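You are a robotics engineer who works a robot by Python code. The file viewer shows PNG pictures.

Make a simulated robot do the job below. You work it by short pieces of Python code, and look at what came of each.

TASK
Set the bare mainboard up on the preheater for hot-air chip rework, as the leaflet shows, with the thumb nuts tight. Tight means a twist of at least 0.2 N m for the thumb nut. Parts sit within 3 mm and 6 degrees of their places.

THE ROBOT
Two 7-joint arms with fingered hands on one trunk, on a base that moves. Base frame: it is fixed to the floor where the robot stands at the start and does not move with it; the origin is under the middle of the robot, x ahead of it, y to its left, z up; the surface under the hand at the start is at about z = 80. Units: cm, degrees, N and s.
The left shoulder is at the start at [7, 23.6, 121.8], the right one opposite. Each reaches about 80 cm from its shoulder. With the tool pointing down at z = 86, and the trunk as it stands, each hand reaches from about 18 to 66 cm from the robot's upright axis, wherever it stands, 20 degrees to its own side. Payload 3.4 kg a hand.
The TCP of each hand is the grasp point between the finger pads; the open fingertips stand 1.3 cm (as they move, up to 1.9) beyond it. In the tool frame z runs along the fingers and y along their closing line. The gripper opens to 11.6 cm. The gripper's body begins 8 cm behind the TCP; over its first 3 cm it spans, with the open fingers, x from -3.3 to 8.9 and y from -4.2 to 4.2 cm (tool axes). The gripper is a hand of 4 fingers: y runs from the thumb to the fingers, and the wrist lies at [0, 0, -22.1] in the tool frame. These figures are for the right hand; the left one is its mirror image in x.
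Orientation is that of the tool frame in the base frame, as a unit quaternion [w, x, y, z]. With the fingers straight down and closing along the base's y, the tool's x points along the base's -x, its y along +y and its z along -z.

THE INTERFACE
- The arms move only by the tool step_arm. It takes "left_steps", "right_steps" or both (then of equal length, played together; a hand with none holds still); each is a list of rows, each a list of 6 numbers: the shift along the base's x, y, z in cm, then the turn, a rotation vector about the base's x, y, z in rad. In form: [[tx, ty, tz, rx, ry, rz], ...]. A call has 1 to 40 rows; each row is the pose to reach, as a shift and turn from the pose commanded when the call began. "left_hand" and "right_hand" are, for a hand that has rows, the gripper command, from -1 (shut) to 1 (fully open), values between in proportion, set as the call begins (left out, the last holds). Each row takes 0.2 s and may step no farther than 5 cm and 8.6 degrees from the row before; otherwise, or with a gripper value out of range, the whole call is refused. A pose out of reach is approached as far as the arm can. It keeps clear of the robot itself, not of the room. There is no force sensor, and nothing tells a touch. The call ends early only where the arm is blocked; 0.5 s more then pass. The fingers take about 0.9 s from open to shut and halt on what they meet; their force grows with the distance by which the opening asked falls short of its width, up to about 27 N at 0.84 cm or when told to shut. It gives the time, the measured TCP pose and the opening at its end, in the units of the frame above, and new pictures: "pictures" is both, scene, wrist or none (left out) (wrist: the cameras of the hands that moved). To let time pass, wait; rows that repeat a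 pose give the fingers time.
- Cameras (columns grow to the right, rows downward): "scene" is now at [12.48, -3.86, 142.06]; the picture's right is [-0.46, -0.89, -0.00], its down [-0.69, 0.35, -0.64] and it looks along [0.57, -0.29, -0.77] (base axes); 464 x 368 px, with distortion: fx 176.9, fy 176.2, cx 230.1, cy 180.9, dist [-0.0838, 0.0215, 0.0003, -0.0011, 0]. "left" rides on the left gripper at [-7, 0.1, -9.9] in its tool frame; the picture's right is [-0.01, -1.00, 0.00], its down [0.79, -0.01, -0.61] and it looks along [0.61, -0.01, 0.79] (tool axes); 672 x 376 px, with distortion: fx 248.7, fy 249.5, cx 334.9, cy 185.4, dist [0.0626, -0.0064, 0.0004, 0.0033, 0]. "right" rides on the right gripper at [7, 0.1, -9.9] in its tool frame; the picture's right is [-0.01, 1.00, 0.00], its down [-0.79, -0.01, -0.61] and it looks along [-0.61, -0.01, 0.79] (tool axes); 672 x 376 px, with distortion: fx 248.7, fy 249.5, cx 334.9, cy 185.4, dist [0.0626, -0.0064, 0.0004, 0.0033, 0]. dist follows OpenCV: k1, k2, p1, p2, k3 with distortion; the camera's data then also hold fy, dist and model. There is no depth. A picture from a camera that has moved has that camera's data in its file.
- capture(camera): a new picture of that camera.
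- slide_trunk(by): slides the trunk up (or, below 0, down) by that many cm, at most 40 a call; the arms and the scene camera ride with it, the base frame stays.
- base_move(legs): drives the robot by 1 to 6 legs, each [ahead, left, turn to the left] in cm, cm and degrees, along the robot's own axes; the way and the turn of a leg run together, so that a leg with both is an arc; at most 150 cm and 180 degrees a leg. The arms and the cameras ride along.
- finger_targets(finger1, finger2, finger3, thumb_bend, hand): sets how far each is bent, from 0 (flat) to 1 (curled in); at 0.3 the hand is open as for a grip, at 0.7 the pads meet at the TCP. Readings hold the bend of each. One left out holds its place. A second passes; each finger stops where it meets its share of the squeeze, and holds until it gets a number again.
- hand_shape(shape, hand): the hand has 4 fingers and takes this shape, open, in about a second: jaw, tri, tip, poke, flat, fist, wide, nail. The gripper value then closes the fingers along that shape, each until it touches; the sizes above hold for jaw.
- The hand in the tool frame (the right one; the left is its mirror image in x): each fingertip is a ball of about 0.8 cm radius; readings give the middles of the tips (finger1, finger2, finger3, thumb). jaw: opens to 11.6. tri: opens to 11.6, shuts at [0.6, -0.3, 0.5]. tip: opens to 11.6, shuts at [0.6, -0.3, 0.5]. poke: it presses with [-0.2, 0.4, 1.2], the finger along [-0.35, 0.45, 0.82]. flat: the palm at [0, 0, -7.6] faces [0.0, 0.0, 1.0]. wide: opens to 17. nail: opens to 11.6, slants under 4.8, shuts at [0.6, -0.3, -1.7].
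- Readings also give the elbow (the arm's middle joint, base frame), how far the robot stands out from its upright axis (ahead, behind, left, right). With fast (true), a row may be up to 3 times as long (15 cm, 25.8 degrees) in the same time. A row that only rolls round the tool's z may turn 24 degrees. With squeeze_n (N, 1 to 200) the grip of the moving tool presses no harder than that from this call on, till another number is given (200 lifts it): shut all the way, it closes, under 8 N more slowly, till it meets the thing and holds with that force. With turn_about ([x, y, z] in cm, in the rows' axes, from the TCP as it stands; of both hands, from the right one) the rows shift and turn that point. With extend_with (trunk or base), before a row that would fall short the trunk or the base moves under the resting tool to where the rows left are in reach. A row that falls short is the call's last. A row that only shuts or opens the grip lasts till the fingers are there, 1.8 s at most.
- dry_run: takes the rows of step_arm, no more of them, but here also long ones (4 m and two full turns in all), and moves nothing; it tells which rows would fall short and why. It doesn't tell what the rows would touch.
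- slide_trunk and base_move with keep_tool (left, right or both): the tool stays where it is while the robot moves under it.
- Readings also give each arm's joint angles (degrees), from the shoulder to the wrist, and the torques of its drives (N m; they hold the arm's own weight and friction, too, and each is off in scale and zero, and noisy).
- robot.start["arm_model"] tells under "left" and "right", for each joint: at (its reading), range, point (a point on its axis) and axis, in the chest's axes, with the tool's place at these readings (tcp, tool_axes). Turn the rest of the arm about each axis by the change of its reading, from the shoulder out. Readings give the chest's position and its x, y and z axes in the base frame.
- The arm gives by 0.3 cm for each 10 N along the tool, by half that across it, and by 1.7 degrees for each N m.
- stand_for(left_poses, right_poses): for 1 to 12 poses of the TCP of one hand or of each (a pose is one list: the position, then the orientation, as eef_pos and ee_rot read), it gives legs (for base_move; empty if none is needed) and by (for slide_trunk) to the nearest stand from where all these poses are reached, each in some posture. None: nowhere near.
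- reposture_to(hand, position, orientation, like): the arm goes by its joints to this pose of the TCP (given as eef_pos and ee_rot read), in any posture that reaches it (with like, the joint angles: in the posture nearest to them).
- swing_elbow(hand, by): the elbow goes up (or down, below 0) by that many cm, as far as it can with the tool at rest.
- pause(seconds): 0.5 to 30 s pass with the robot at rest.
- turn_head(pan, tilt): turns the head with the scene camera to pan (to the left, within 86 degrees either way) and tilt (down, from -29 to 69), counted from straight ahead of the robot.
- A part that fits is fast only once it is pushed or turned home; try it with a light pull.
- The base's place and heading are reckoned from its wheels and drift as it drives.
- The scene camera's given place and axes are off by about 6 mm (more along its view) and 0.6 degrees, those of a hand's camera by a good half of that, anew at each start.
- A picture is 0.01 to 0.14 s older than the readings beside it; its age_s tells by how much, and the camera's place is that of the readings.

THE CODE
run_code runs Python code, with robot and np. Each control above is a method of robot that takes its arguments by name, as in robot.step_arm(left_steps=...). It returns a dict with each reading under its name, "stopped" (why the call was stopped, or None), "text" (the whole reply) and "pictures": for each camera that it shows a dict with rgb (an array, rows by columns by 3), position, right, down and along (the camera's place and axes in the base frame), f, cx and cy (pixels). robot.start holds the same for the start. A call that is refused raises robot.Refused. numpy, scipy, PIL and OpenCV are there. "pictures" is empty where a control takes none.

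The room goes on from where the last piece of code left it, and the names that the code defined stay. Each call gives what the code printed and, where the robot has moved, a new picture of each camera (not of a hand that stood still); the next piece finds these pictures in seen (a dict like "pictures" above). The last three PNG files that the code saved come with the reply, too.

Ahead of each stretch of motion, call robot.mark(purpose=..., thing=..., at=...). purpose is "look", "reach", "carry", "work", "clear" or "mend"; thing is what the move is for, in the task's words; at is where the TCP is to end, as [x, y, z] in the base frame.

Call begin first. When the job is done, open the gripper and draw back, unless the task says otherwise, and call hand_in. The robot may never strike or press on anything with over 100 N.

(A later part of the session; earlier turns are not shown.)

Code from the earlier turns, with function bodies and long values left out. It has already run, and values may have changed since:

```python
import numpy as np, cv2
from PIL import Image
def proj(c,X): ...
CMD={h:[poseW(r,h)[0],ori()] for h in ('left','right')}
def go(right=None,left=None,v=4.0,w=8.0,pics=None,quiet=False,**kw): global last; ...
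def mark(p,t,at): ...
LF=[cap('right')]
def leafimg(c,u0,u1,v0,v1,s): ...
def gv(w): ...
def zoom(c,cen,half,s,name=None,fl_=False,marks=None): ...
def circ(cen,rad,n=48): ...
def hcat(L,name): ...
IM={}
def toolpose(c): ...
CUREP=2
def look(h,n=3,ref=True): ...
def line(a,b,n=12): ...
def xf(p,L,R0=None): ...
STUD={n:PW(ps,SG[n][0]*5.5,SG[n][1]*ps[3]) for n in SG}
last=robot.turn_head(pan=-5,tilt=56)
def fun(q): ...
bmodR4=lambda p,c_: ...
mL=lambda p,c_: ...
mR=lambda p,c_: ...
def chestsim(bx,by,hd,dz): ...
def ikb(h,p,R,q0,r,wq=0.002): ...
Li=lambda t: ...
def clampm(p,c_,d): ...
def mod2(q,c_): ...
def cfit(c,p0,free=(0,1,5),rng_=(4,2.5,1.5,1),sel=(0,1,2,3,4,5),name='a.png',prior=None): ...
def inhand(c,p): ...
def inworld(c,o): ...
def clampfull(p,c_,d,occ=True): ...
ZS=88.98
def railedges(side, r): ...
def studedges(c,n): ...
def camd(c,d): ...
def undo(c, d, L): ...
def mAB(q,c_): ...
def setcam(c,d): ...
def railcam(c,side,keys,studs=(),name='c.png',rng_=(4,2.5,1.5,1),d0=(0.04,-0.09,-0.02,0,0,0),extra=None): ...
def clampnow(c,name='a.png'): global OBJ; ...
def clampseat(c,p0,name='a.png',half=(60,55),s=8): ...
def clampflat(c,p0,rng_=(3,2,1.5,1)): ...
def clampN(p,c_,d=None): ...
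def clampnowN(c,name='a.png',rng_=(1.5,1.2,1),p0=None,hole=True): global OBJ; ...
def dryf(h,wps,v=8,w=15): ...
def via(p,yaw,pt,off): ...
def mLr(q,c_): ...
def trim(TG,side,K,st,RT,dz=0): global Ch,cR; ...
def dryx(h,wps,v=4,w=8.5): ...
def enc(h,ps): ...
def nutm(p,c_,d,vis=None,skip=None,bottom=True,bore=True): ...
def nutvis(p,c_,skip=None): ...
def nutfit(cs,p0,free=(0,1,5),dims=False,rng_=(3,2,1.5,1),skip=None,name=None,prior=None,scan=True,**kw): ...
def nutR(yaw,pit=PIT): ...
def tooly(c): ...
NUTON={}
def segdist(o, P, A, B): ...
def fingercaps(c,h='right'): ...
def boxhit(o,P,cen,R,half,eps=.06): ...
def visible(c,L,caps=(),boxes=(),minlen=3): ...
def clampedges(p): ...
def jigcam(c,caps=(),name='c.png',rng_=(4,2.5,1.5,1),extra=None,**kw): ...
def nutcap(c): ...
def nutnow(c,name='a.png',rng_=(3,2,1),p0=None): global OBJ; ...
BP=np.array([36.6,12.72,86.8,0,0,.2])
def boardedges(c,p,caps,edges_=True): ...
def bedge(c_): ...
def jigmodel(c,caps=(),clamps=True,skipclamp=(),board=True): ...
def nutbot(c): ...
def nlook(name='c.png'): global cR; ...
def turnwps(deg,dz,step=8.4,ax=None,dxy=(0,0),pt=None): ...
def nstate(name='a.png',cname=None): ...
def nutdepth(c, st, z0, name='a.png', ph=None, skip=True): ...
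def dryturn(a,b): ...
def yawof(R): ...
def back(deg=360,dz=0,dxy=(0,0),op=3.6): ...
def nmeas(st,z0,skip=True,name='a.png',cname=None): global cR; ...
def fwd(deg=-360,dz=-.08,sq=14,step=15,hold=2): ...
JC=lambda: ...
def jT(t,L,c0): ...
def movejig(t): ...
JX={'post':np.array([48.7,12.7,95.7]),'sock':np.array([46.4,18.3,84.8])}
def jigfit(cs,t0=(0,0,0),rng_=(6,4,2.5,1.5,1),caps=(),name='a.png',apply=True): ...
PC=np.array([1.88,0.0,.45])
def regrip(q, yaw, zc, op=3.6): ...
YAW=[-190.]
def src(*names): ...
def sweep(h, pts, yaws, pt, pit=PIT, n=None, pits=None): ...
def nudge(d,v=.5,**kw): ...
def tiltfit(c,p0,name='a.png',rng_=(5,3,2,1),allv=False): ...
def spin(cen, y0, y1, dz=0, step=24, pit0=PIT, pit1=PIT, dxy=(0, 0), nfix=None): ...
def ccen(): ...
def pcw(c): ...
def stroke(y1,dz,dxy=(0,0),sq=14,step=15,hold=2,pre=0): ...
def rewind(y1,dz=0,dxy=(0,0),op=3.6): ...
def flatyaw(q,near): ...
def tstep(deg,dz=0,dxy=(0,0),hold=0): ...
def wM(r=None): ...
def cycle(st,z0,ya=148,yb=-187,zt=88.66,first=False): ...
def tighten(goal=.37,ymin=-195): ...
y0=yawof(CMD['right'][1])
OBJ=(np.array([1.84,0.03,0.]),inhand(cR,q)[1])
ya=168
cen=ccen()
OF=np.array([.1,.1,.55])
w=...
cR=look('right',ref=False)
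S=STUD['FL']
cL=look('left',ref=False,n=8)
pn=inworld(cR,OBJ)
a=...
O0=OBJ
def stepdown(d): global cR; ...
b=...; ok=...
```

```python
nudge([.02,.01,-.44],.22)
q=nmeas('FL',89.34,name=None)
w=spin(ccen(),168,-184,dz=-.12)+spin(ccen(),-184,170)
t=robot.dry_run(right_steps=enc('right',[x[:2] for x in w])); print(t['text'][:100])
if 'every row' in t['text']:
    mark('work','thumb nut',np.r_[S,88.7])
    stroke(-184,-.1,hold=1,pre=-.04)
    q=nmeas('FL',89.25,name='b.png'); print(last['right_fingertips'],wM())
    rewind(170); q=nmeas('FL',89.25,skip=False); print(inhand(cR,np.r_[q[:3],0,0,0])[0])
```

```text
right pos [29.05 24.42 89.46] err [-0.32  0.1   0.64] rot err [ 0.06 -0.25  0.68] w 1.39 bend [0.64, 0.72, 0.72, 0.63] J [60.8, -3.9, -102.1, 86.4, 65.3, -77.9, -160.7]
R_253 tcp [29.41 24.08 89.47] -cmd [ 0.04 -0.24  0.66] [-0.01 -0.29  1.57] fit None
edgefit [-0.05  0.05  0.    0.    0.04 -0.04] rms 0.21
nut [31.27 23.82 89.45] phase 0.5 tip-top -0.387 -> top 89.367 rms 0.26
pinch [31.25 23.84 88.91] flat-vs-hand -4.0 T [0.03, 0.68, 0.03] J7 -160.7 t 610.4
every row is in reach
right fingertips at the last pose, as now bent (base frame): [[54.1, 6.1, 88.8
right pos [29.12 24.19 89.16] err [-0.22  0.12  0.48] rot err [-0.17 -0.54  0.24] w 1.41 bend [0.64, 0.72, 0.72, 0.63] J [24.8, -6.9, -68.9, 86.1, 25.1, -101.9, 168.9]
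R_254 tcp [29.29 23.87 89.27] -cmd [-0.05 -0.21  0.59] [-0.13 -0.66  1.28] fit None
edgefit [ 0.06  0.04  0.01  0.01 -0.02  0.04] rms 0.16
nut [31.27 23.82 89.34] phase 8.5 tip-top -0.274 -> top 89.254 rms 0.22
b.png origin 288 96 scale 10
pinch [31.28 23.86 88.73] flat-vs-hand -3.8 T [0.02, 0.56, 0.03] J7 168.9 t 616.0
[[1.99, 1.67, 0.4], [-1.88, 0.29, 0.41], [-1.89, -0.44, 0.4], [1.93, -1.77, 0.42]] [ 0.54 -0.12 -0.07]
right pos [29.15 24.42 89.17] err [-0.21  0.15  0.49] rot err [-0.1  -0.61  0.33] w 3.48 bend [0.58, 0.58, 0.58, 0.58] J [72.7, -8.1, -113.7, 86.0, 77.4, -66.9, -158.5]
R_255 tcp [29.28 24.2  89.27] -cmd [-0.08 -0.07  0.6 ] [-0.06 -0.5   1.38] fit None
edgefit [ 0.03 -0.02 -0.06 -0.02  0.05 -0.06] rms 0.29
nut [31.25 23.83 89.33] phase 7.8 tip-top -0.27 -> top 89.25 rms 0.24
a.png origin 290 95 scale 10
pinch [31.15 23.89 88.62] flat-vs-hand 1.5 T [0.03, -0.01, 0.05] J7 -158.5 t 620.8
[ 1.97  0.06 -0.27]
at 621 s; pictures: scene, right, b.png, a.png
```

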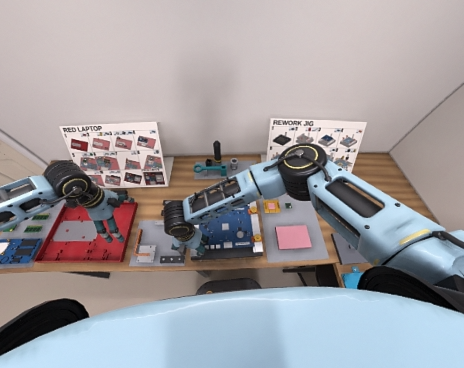

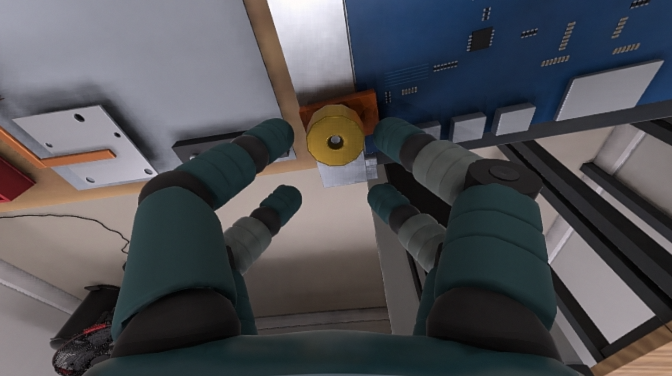

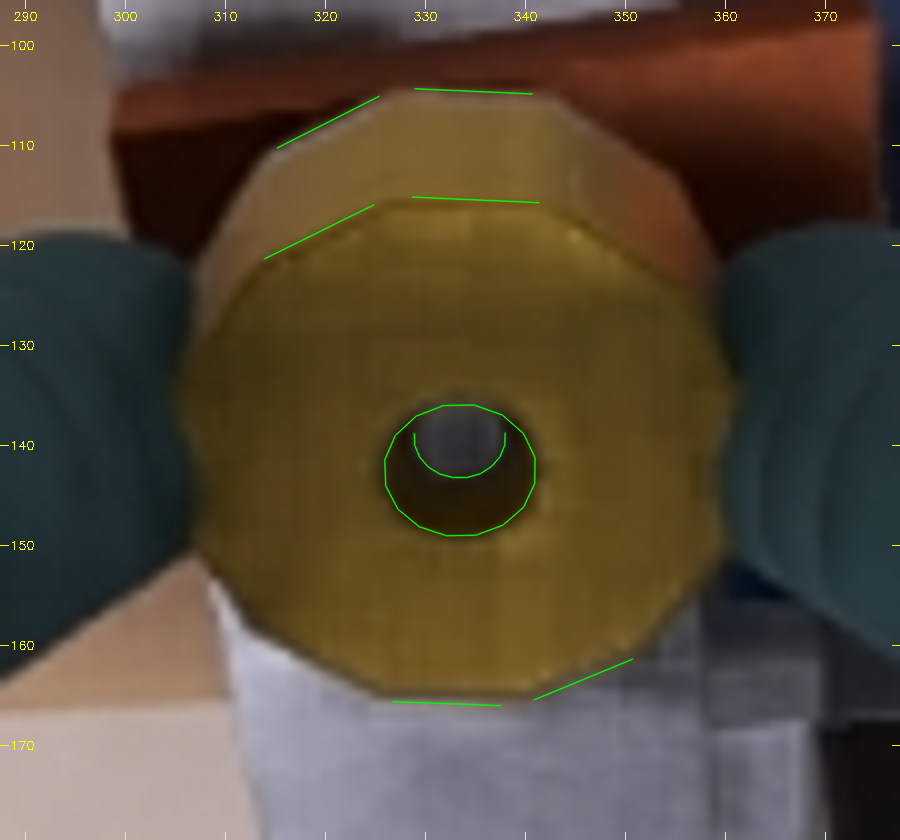

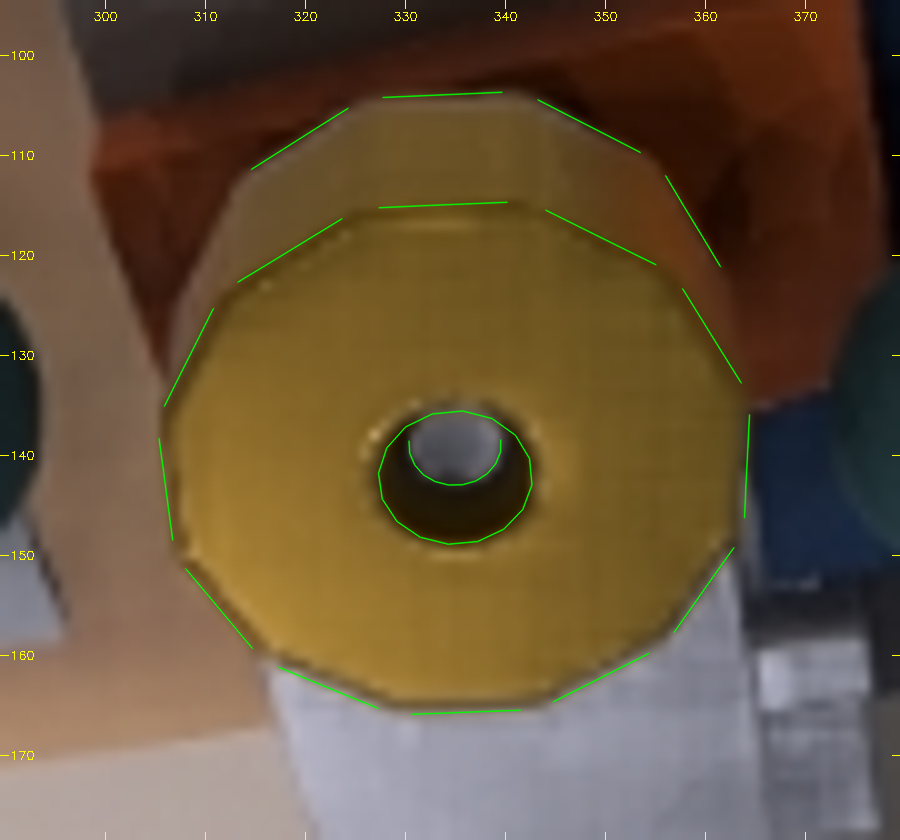

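```python
stroke(-180,0,hold=3,pre=.05,dxy=(.11,-.04))
q=nmeas('FL',89.16,name=None); print(wM(),inhand(cR,np.r_[q[:3],0,0,0])[0])
for z0 in (89.07,88.98):
    o=inhand(cR,np.r_[q[:3],0,0,0])[0]
    if abs(o[0]-1.86)>.25: print('off centre'); break
    rewind(170); stroke(-180,0,hold=3)
    q=nmeas('FL',z0); print(wM(),inhand(cR,np.r_[q[:3],0,0,0])[0])
```

```text
right pos [29.09 23.98 89.27] err [-0.35  0.08  0.54] rot err [-0.1  -0.44  0.38] w 1.33 bend [0.64, 0.71, 0.72, 0.63] J [26.8, -6.2, -70.6, 85.9, 27.9, -101.2, 166.4]
R_256 tcp [29.32 23.82 89.18] -cmd [-0.12 -0.09  0.46] [-0.17 -0.42  1.27] fit None
edgefit [ 0.16 -0.04  0.04 -0.02 -0.04  0.07] rms 0.22
nut [31.28 23.82 89.2 ] phase 0.4 tip-top -0.171 -> top 89.151 rms 0.23
pinch [31.39 23.76 88.72] flat-vs-hand 14.1 T [-0.34, 0.3, 0.06] J7 166.4 t 626.6
[ 0.21 -0.39 -0.08] [ 1.79 -0.01 -0.13]
right pos [29.16 24.32 89.33] err [-0.31  0.1   0.6 ] rot err [-0.21 -0.04  0.33] w 3.76 bend [0.58, 0.58, 0.58, 0.57] J [73.4, -8.2, -113.8, 85.8, 78.6, -66.7, -159.1]
right pos [29.21 23.97 89.15] err [-0.24  0.07  0.42] rot err [0.07 0.15 0.03] w 1.33 bend [0.64, 0.71, 0.71, 0.63] J [26.9, -5.9, -70.4, 86.0, 28.4, -101.2, 166.5]
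R_257 tcp [29.34 23.76 89.23] -cmd [-0.1  -0.15  0.51] [0.03 0.08 1.06] fit None
edgefit [ 0.11  0.01 -0.02 -0.05 -0.02  0.03] rms 0.23
nut [31.3  23.82 89.14] phase 13.4 tip-top -0.094 -> top 89.074 rms 0.19
a.png origin 288 96 scale 10
pinch [31.36 23.76 88.63] flat-vs-hand -2.7 T [-0.9, -0.2, 0.11] J7 166.5 t 637.7
[-0.41 -0.82 -0.07] [ 1.85 -0.03 -0.09]
right pos [29.27 24.17 89.21] err [-0.2  -0.05  0.48] rot err [ 0.02 -0.38  0.32] w 3.62 bend [0.58, 0.58, 0.58, 0.57] J [73.2, -7.8, -113.9, 86.3, 77.9, -66.5, -158.8]
right pos [29.34 24.01 89.15] err [-0.1   0.11  0.42] rot err [-0.36 -0.23  0.16] w 1.39 bend [0.64, 0.71, 0.72, 0.63] J [28.5, -5.8, -72.0, 85.4, 30.1, -100.5, 167.6]
R_258 tcp [29.63 23.76 89.1 ] -cmd [ 0.19 -0.15  0.37] [-0.23 -0.24  1.12] fit None
edgefit [-0.04  0.01  0.09 -0.    0.    0.08] rms 0.22
nut [31.33 23.82 89.05] phase 22.2 tip-top 0.009 -> top 88.971 rms 0.18
a.png origin 288 97 scale 10
pinch [31.48 23.82 88.64] flat-vs-hand 6.0 T [-0.58, 0.64, 0.01] J7 167.6 t 649.0
[ 0.5  -0.71 -0.04] [ 1.75 -0.03 -0.  ]
at 649 s; pictures: scene, right, a.png
```

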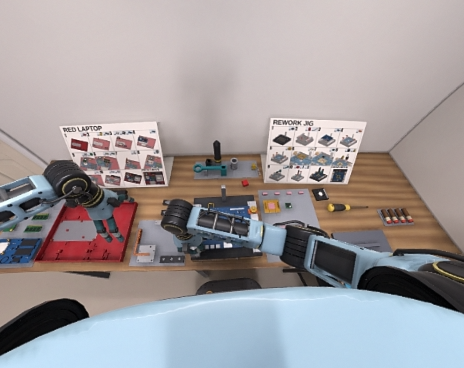

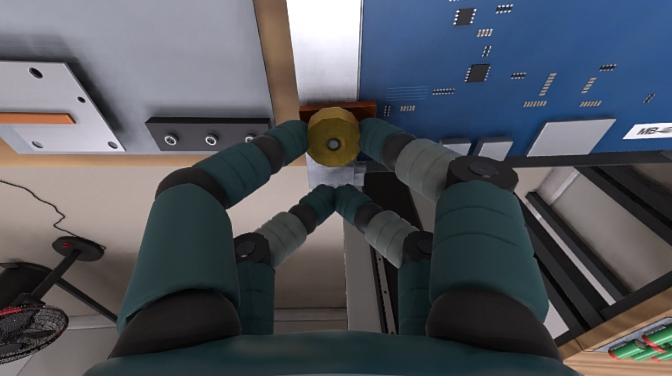

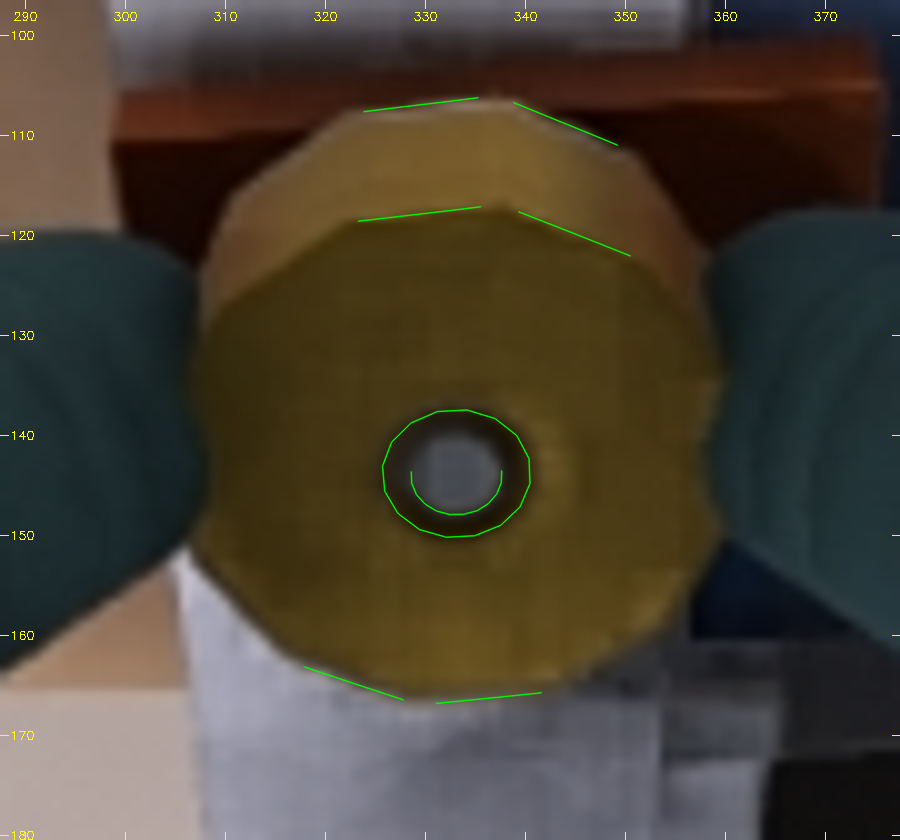

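```python
yf=flatyaw(q,158); print(yf)
rewind(yf,dxy=(-.03,0))
q=nmeas('FL',88.97,skip=False,name='b.png'); o=inhand(cR,np.r_[q[:3],0,0,0])[0]; print(o)
Rm=toolpose(cR)[1]; d=Rm.apply([o[0]-1.82,o[1],0]); print(d)
stroke(YAW[0]-100,0,hold=4,pre=float(np.clip(-o[2]-.05,-.1,.1))*1.0,step=12,dxy=d[:2])
q=nmeas('FL',88.95); print(last['right_fingertips'],wM(),inhand(cR,np.r_[q[:3],0,0,0])[0])
```

```text
156.01858556751372
right pos [29.32 24.7  89.16] err [-0.25  0.05  0.43] rot err [-0.24 -0.34  0.53] w 3.63 bend [0.57, 0.58, 0.58, 0.57] J [73.1, -8.0, -113.7, 86.0, 77.3, -65.8, -144.9]
R_259 tcp [29.62 24.55 89.21] -cmd [ 0.05 -0.1   0.49] [-0.15 -0.3   1.58] fit None
edgefit [-0.07 -0.01  0.01 -0.02  0.08 -0.01] rms 0.28
nut [31.1  23.83 88.89] phase 21.2 tip-top 0.008 -> top 88.972 rms 0.39
b.png origin 290 95 scale 10
pinch [31.21 23.88 88.55] flat-vs-hand -1.4 T [0.06, -0.01, 0.01] J7 -144.9 t 653.6
[1.73 0.05 0.21]
[-0.1  -0.02  0.01]
right pos [32.1  25.73 89.07] err [-0.07  0.32  0.44] rot err [-0.22  0.19  0.16] w 1.26 bend [0.64, 0.71, 0.71, 0.63] J [65.6, -5.5, -107.2, 85.4, 62.6, -71.4, -44.6]
R_260 tcp [32.12 25.53 89.01] -cmd [-0.05  0.12  0.38] [-0.27  0.12  1.1 ] fit None
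edgefit [ 0.03  0.09 -0.07 -0.07 -0.22 -0.09] rms 0.33
nut [31.14 23.84 88.91] phase 27.5 tip-top 0.034 -> top 88.946 rms 0.12
a.png origin 287 92 scale 10
pinch [31.21 24.04 88.45] flat-vs-hand -14.6 T [1.26, -0.69, 0.11] J7 -44.6 t 656.8
[[1.9, 1.65, 0.38], [-1.93, 0.49, 0.32], [-1.92, -0.54, 0.56], [1.85, -1.71, 0.31]] [-0.93  1.14 -0.08] [ 2.04 -0.07 -0.13]
at 657 s; pictures: scene, right, b.png, a.png
```

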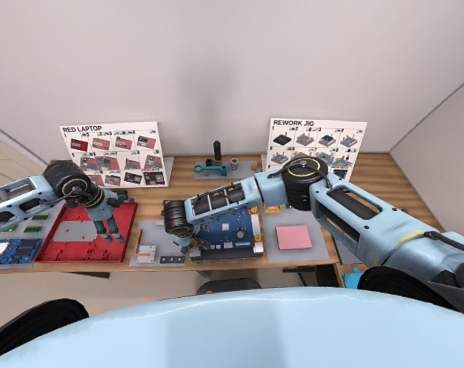

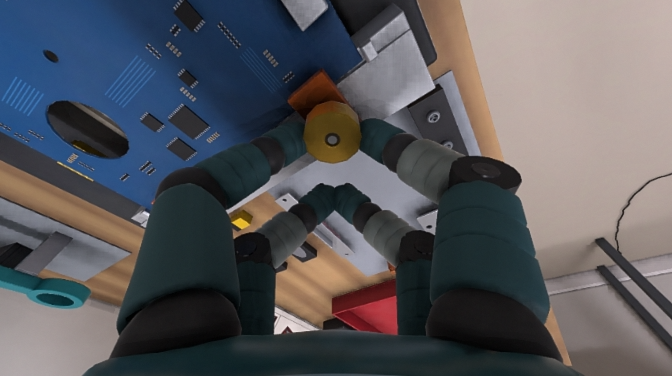

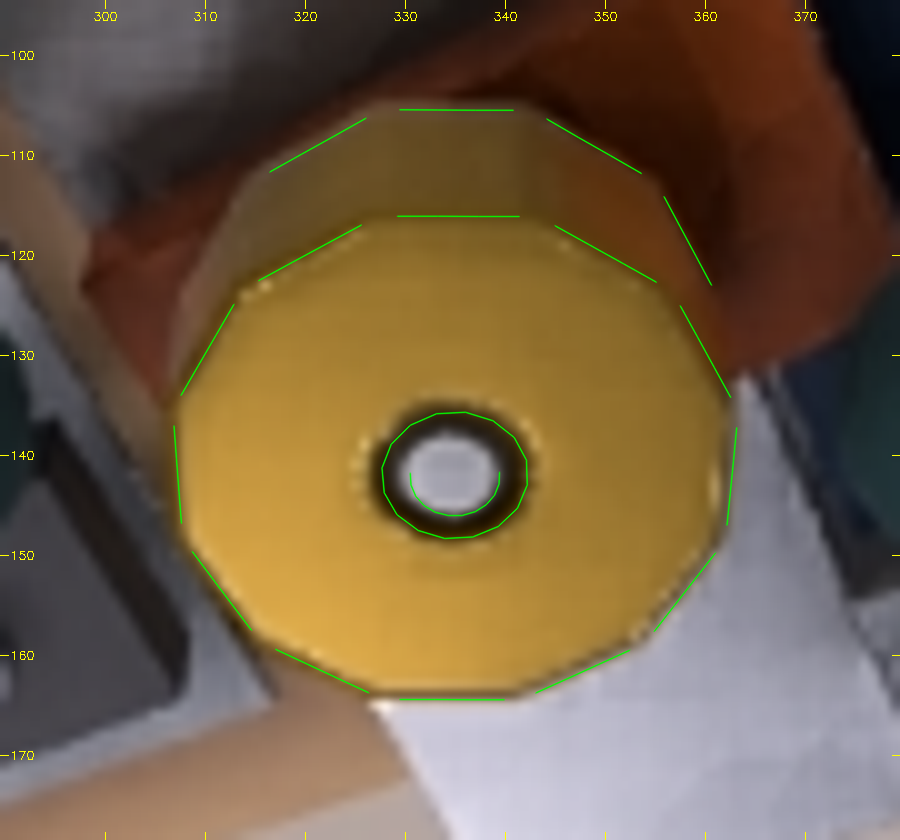

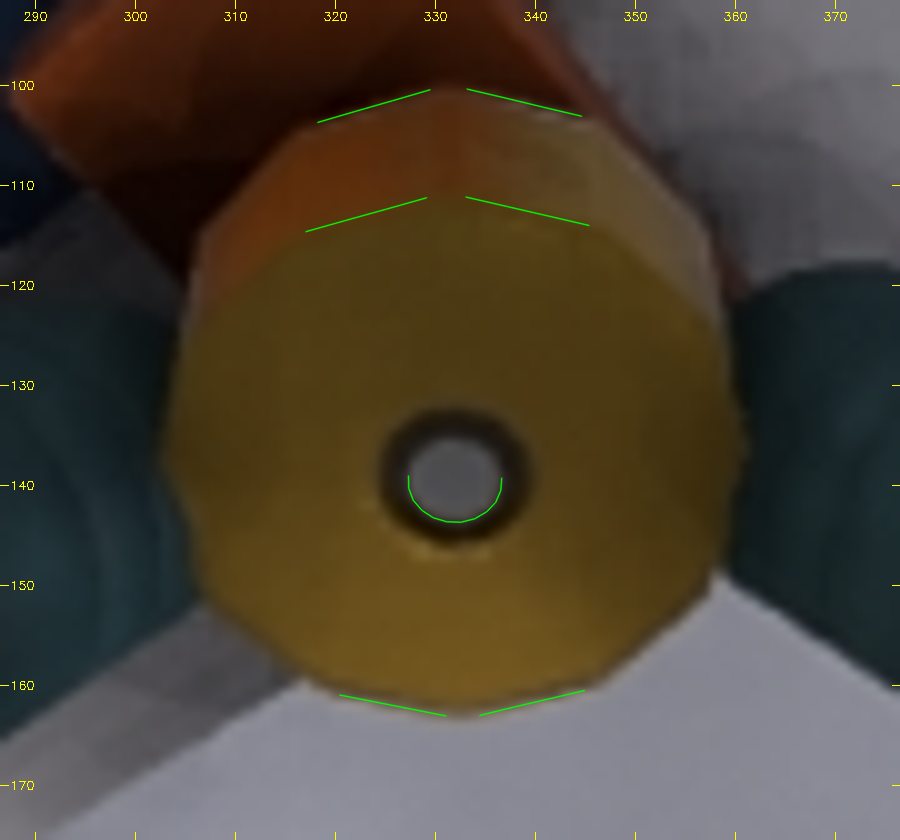

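```python
yf=flatyaw(q,72); print(yf)
w=[(*CMD['right'],99)]+spin(ccen(),YAW[0],yf,dz=.12,step=6,dxy=(-.05,-.15)); go(right=w,w=99,right_hand=gv(3.4),squeeze_n=200); YAW[0]=yf
q=nmeas('FL',88.95,skip=False,name='b.png'); o=inhand(cR,np.r_[q[:3],0,0,0])[0]; print(o)
if abs(o[0]-1.82)<.12 and abs(o[1])<.15:
    tstep(-33,hold=4); print(wM()); tighten(goal=.39,ymin=-183)
    q=nmeas('FL',88.93); print(inhand(cR,np.r_[q[:3],0,0,0])[0])
```

```text
71.42517845390127
right pos [31.43 25.51 89.19] err [-0.25  0.03  0.44] rot err [-0.5   0.29  0.16] w 3.34 bend [0.58, 0.59, 0.58, 0.58] J [67.0, -5.4, -108.1, 86.2, 65.0, -70.2, -59.7]
R_261 tcp [31.46 25.13 89.33] -cmd [-0.21 -0.35  0.58] [-0.55  0.27  1.07] fit None
edgefit [ 0.07  0.25 -0.1   0.05 -0.   -0.01] rms 0.32
nut [31.16 23.83 88.99] phase 27.6 tip-top 0.024 -> top 88.956 rms 0.25
b.png origin 286 99 scale 10
pinch [31.01 23.66 88.59] flat-vs-hand 0.1 T [0.02, 0.09, 0.0] J7 -59.7 t 658.7
[ 1.61 -0.11  0.12]
at 659 s; pictures: scene, right, b.png
```

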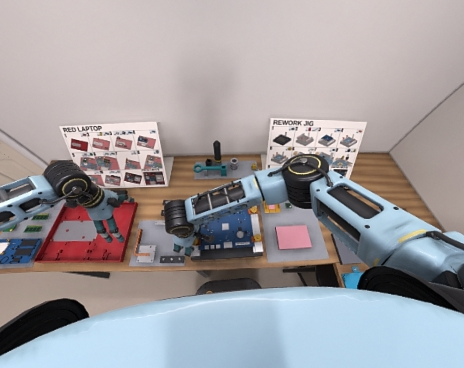

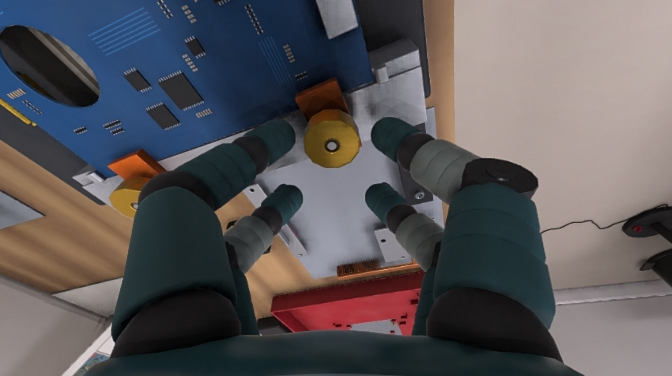

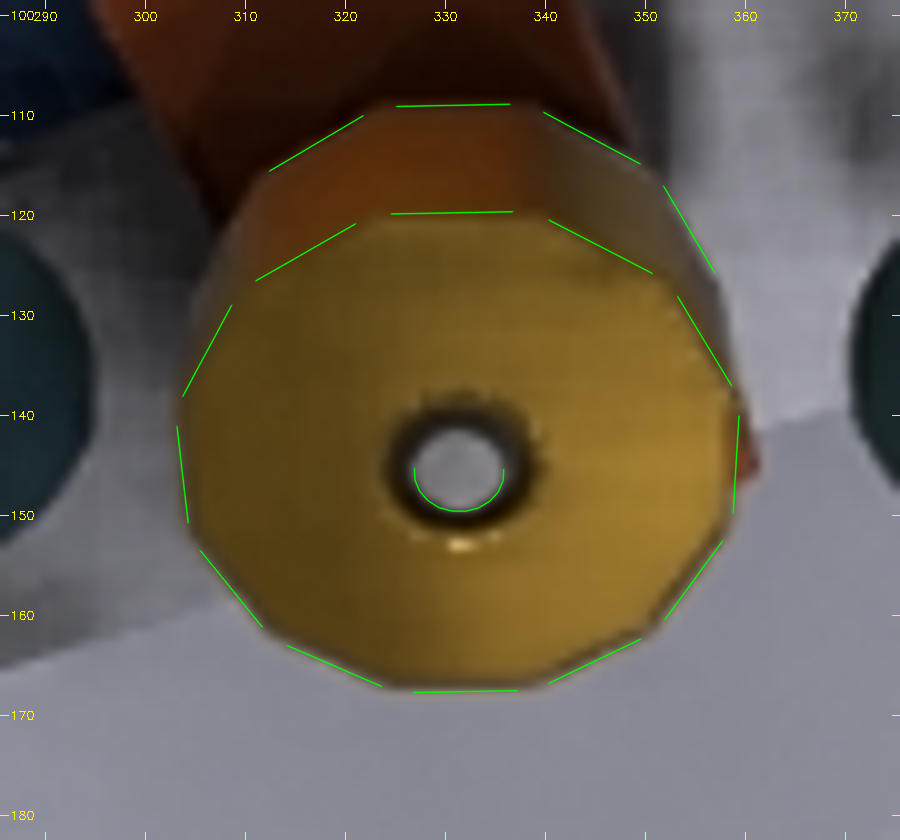

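```python
nudge([.11,.12,-.03])
q=nmeas('FL',88.95,skip=False,name='b.png'); o=inhand(cR,np.r_[q[:3],0,0,0])[0]; print(o)
if abs(o[0]-1.8)<.14 and abs(o[1])<.15:
    tstep(-33,hold=4); print(wM()); tighten(goal=.39,ymin=-183)
    q=nmeas('FL',88.93); print(inhand(cR,np.r_[q[:3],0,0,0])[0])
```

```text
right pos [31.45 25.64 89.11] err [-0.34  0.04  0.39] rot err [-0.67  0.31  0.1 ] w 3.34 bend [0.58, 0.59, 0.58, 0.58] J [66.9, -5.7, -108.1, 85.7, 65.1, -70.1, -60.0]
R_262 tcp [31.64 25.28 89.23] -cmd [-0.15 -0.32  0.51] [-0.54  0.33  1.15] fit None
edgefit [-0.03  0.2  -0.05  0.04  0.01 -0.13] rms 0.33
nut [31.15 23.82 89.01] phase 27.2 tip-top 0.029 -> top 88.951 rms 0.23
b.png origin 288 97 scale 10
pinch [31.1  23.76 88.54] flat-vs-hand -0.3 T [-0.05, 0.08, 0.04] J7 -60.0 t 659.1
[ 1.74 -0.05  0.05]
yaw 38 T7 0.11 tips [1.88 1.7  0.43] [ 1.75 -1.62  0.42] J7 -28.2
[ 0.54 -0.54 -0.1 ]
yaw 14 T7 0.13 tips [1.88 1.7  0.43] [ 1.75 -1.62  0.42] J7 -5.3
   M [ 0.24 -0.97 -0.13]
yaw -2 T7 0.14 tips [1.88 1.7  0.43] [ 1.75 -1.62  0.42] J7 9.8
   M [-0.26 -1.06 -0.16]
yaw -18 T7 0.23 tips [1.88 1.7  0.43] [ 1.75 -1.62  0.42] J7 24.3
   M [ 0.08 -1.32 -0.19]
yaw -34 T7 0.28 tips [1.88 1.7  0.43] [ 1.75 -1.62  0.42] J7 38.9
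   M [-0.02 -0.98 -0.24]
yaw -50 T7 0.29 tips [1.88 1.7  0.43] [ 1.81 -1.7   0.4 ] J7 53.7
   M [-0.52 -0.7  -0.27]
yaw -61 T7 0.35 tips [1.88 1.7  0.43] [ 1.81 -1.7   0.4 ] J7 63.5
   M [-0.83 -0.74 -0.34]
yaw -72 T7 0.34 tips [1.88 1.7  0.43] [ 1.81 -1.7   0.4 ] J7 73.3
   M [-0.74  0.01 -0.36]
yaw -83 T7 0.37 tips [1.88 1.7  0.43] [ 1.81 -1.7   0.4 ] J7 83.5
   M [-0.81 -0.04 -0.38]
yaw -94 T7 0.4 tips [1.88 1.7  0.43] [ 1.81 -1.7   0.4 ] J7 93.1
   M [-0.76  0.27 -0.42]
R_263 tcp [31.02 22.06 89.17] -cmd [-0.07  0.03  0.45] [0.45 0.05 2.  ] fit None
edgefit [ 0.12  0.02 -0.02  0.05  0.03  0.12] rms 0.28
nut [31.16 23.84 88.98] phase 19.7 tip-top 0.027 -> top 88.953 rms 0.26
a.png origin 288 96 scale 10
pinch [31.2  23.89 88.59] flat-vs-hand 6.1 T [0.28, -0.76, 0.4] J7 93.1 t 670.6
[ 1.76 -0.04  0.03]
at 671 s; pictures: scene, right, b.png, a.png
```

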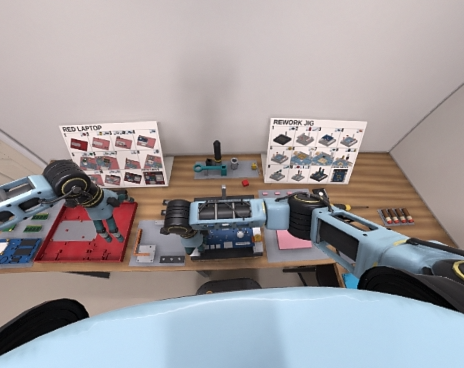

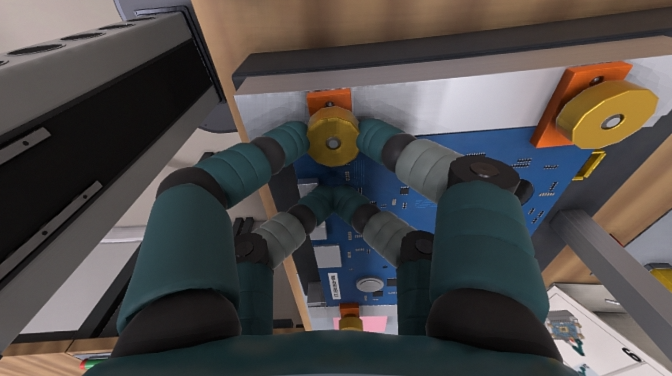

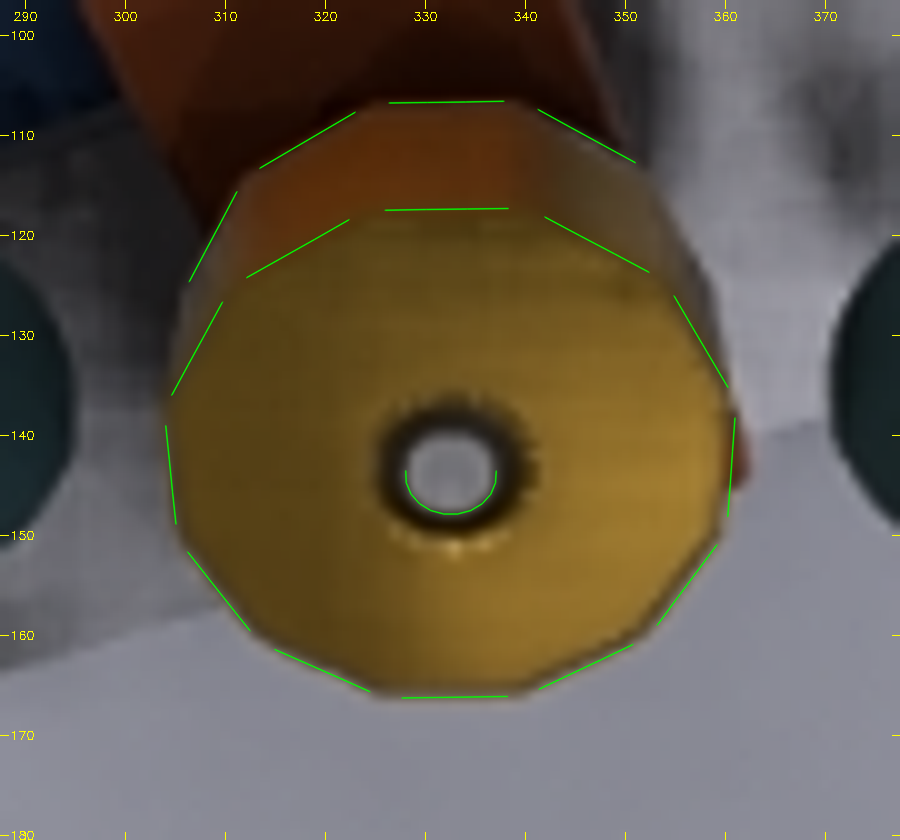

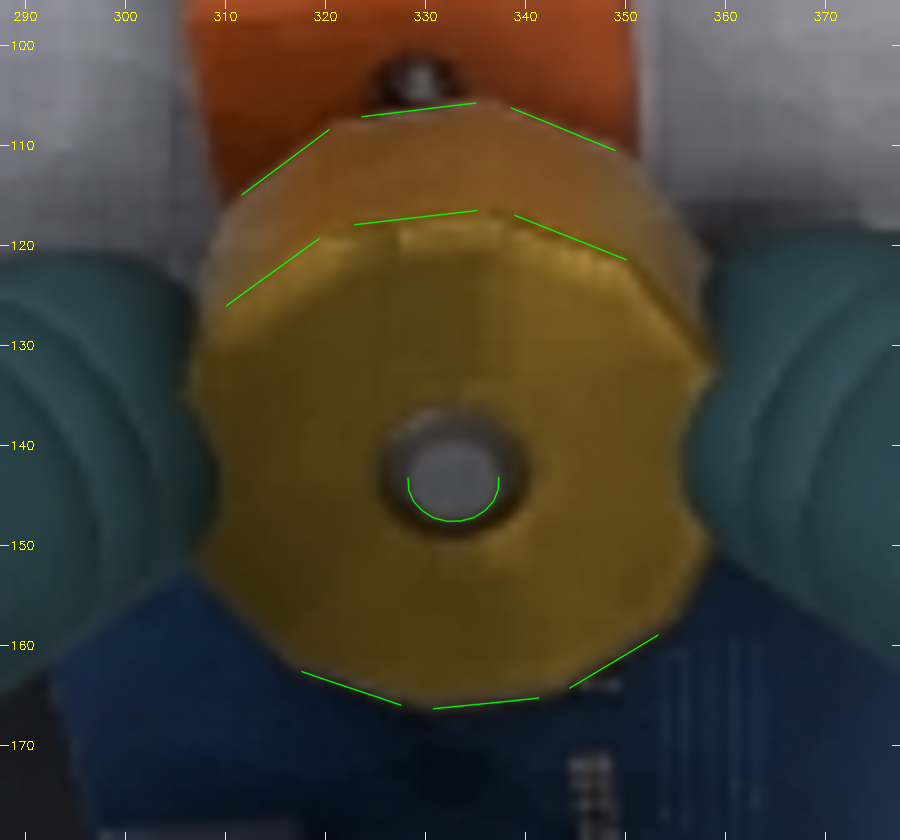

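```python
NUTON['FL']=88.94
print(len(LF),[c.get('name') for c in LF])
Image.fromarray(leafimg(LF[0],0,42,0,30,34)).save('a.png')
Image.fromarray(leafimg(LF[1],0,42,0,30,34)).save('b.png')
Image.fromarray(leafimg(LF[2],0,42,0,30,34)).save('c.png')
```

```text
3 [None, None, None]
at 671 s; pictures: a.png, b.png, c.png
```

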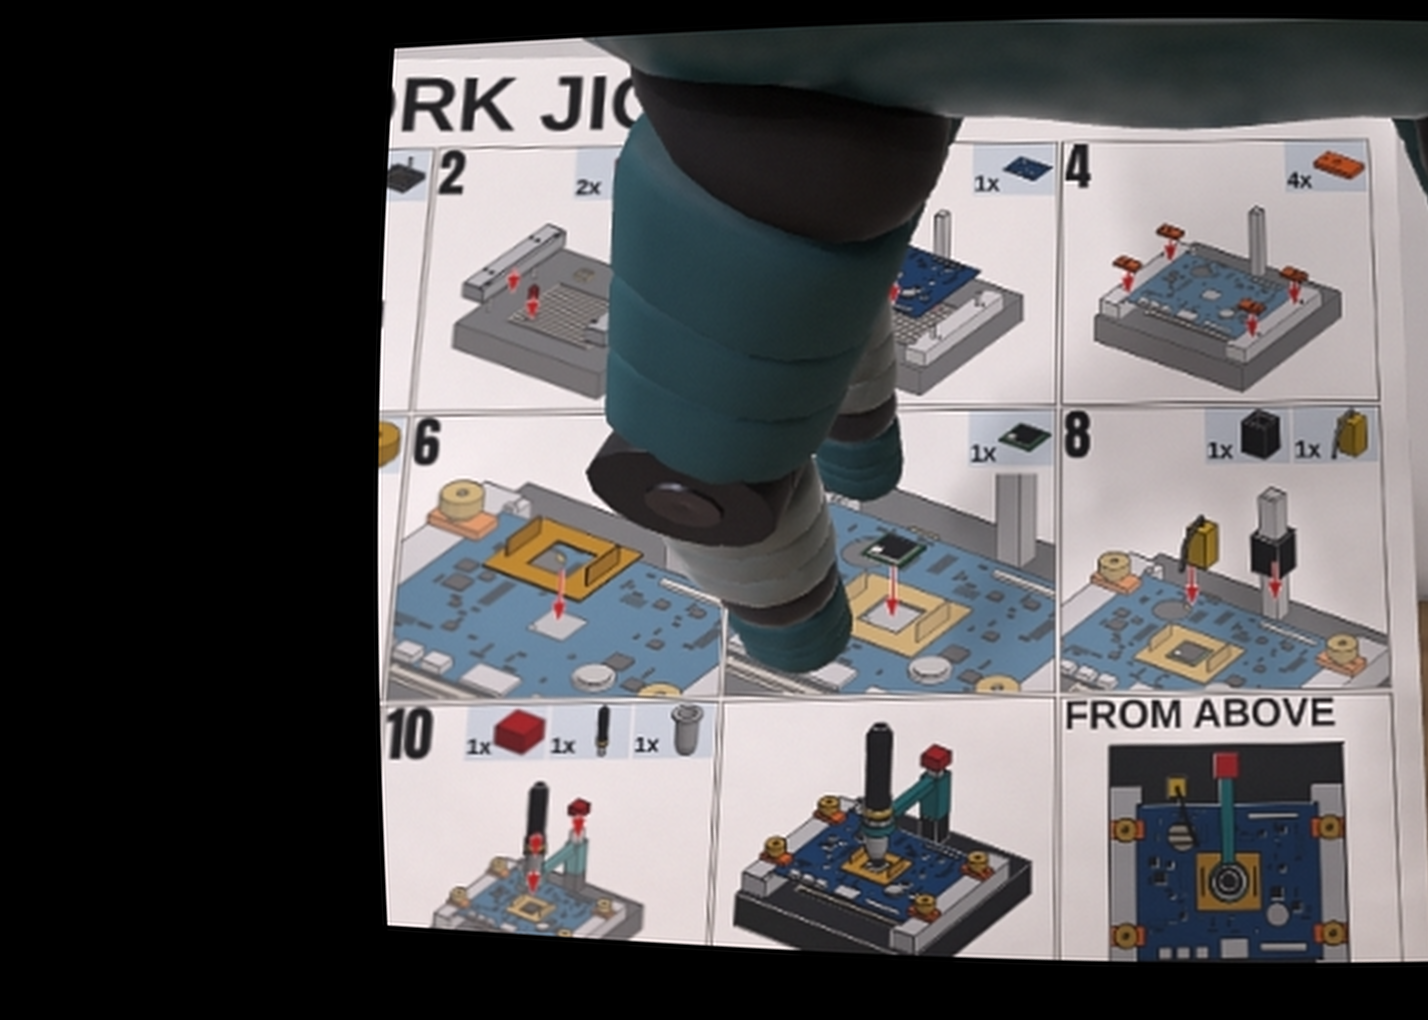

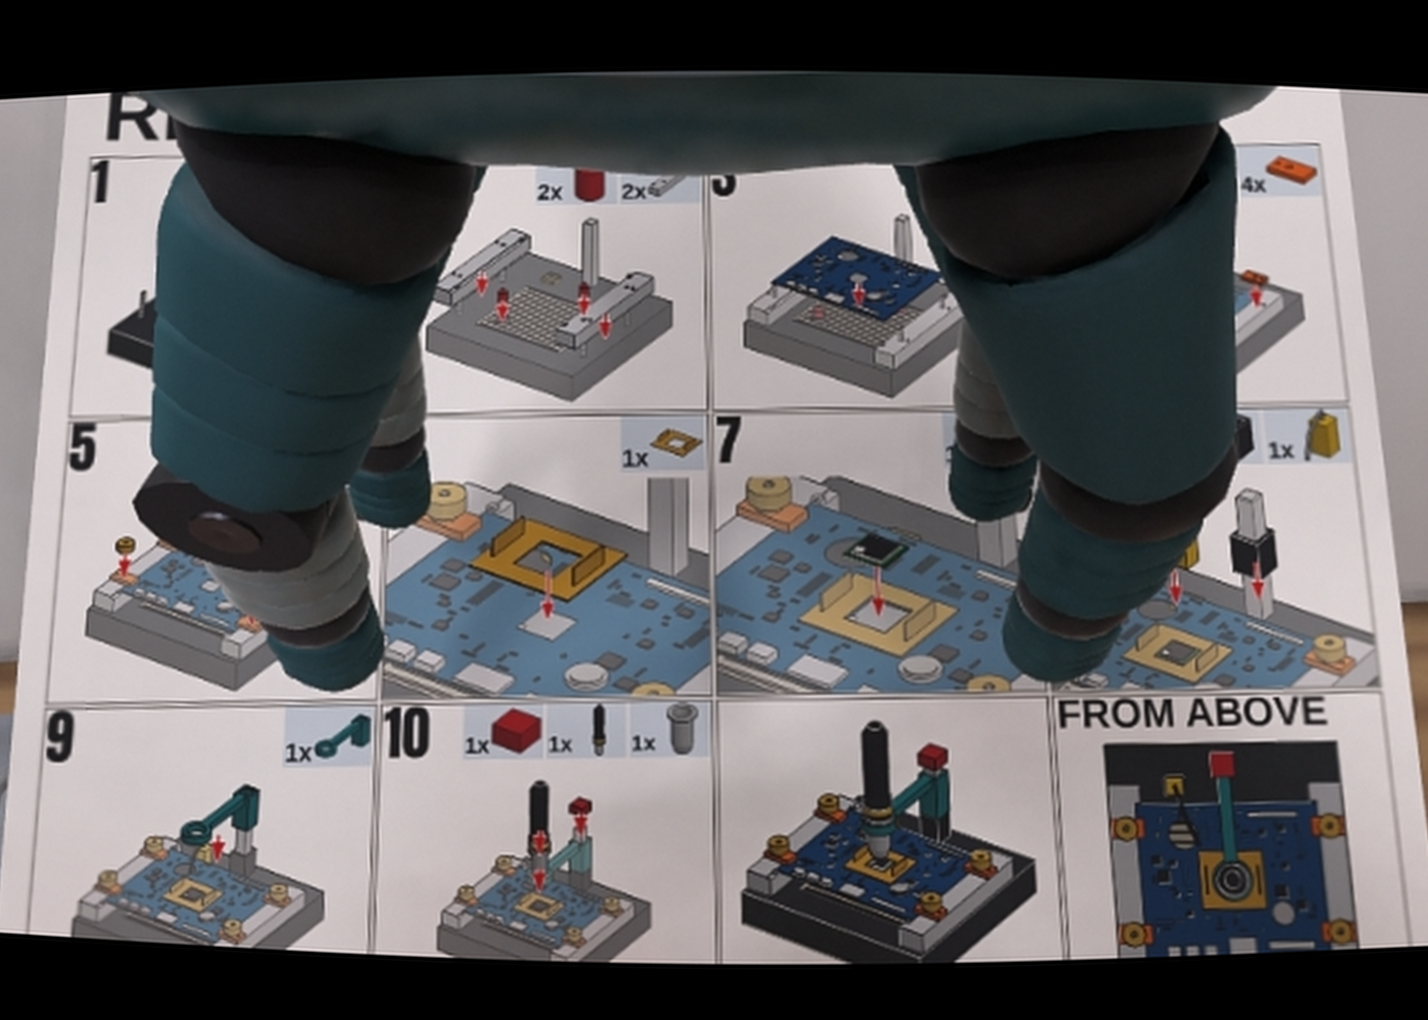

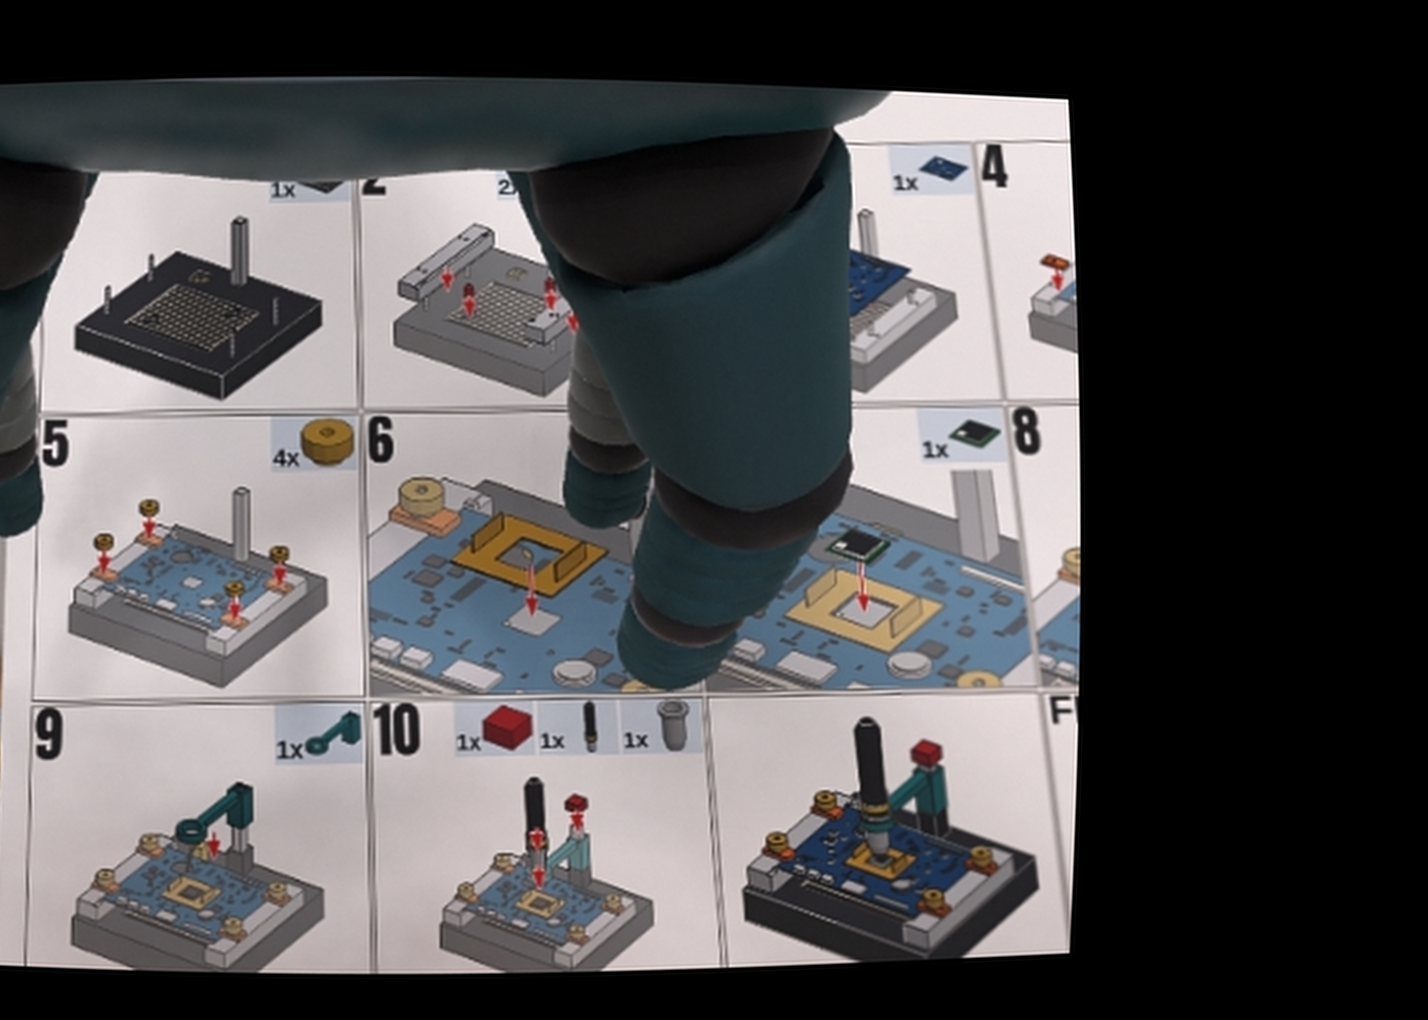

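```python
SH0=np.array([47.7,-7.8,81.05])
cand=[]
for n,c in IM.items():
    if c.get('ep')!=CUREP: continue
    d=SH0-c['position']; z=d@np.array(c['along'])
    if z<3: continue
    uv=proj(c,SH0)[0]
    if 30<uv[0]<640 and 20<uv[1]<300: cand.append((round(np.linalg.norm(d),1),n,uv.round()))
cand.sort(key=lambda x:x[0]); print(cand[:40])
hcat([zoom(IM[n],proj(IM[n],SH0)[0],(80,70),4) for n in ('R_217','R_214')],'a.png')
hcat([zoom(IM[n],proj(IM[n],SH0)[0],(80,70),4) for n in ('R_218','R_215')],'b.png')
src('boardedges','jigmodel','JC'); print(BP,JX)
```

```text
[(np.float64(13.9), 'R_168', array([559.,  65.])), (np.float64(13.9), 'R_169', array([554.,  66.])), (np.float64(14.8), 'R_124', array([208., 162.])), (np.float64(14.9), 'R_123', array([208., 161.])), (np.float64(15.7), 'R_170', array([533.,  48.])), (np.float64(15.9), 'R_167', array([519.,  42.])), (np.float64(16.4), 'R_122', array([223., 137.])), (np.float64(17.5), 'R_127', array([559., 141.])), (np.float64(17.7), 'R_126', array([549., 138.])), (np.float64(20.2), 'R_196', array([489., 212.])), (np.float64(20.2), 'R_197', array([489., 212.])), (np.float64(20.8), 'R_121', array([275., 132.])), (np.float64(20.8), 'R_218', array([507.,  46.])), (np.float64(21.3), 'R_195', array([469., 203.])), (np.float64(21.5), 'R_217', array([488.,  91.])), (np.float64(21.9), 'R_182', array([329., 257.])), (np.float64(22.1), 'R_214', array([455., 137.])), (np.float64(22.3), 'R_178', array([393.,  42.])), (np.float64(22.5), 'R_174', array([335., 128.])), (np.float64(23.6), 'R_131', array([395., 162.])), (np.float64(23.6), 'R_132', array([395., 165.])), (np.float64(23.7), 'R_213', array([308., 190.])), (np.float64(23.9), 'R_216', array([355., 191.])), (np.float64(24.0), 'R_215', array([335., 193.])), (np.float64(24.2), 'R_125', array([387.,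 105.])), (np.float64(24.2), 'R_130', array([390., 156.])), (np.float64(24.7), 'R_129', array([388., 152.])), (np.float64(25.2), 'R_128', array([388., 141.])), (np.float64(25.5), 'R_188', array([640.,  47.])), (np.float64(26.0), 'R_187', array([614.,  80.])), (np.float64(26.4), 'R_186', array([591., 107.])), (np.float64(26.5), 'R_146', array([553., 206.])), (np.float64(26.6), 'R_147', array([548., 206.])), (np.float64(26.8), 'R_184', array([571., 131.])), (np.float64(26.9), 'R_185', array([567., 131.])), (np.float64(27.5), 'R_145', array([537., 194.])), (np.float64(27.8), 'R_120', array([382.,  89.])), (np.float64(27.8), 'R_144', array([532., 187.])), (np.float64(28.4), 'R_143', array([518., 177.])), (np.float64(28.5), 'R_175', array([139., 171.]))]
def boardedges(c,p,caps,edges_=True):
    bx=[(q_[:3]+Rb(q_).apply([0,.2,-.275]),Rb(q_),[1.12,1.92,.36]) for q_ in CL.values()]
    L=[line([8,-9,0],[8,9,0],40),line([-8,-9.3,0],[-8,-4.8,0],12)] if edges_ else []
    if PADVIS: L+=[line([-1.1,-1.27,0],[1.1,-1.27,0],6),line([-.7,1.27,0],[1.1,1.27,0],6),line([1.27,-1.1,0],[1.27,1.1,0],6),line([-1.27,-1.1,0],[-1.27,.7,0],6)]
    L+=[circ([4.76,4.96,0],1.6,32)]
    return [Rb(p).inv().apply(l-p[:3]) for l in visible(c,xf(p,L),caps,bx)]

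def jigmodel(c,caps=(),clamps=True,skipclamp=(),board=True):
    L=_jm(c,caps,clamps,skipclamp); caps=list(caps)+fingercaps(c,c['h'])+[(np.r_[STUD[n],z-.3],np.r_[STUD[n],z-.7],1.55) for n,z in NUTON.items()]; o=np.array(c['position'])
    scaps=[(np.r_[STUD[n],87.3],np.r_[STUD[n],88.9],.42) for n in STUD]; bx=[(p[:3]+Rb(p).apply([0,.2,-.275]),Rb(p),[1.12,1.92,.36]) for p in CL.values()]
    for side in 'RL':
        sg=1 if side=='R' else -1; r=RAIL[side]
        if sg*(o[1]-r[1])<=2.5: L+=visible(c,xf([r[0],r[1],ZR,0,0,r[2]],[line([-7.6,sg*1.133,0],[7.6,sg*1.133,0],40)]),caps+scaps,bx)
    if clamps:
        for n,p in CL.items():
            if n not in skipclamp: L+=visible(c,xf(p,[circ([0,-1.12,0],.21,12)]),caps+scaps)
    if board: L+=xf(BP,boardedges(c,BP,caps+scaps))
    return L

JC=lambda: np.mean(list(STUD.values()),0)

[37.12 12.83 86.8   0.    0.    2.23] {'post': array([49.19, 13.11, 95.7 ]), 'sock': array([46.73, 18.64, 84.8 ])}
at 671 s; pictures: a.png, b.png
```

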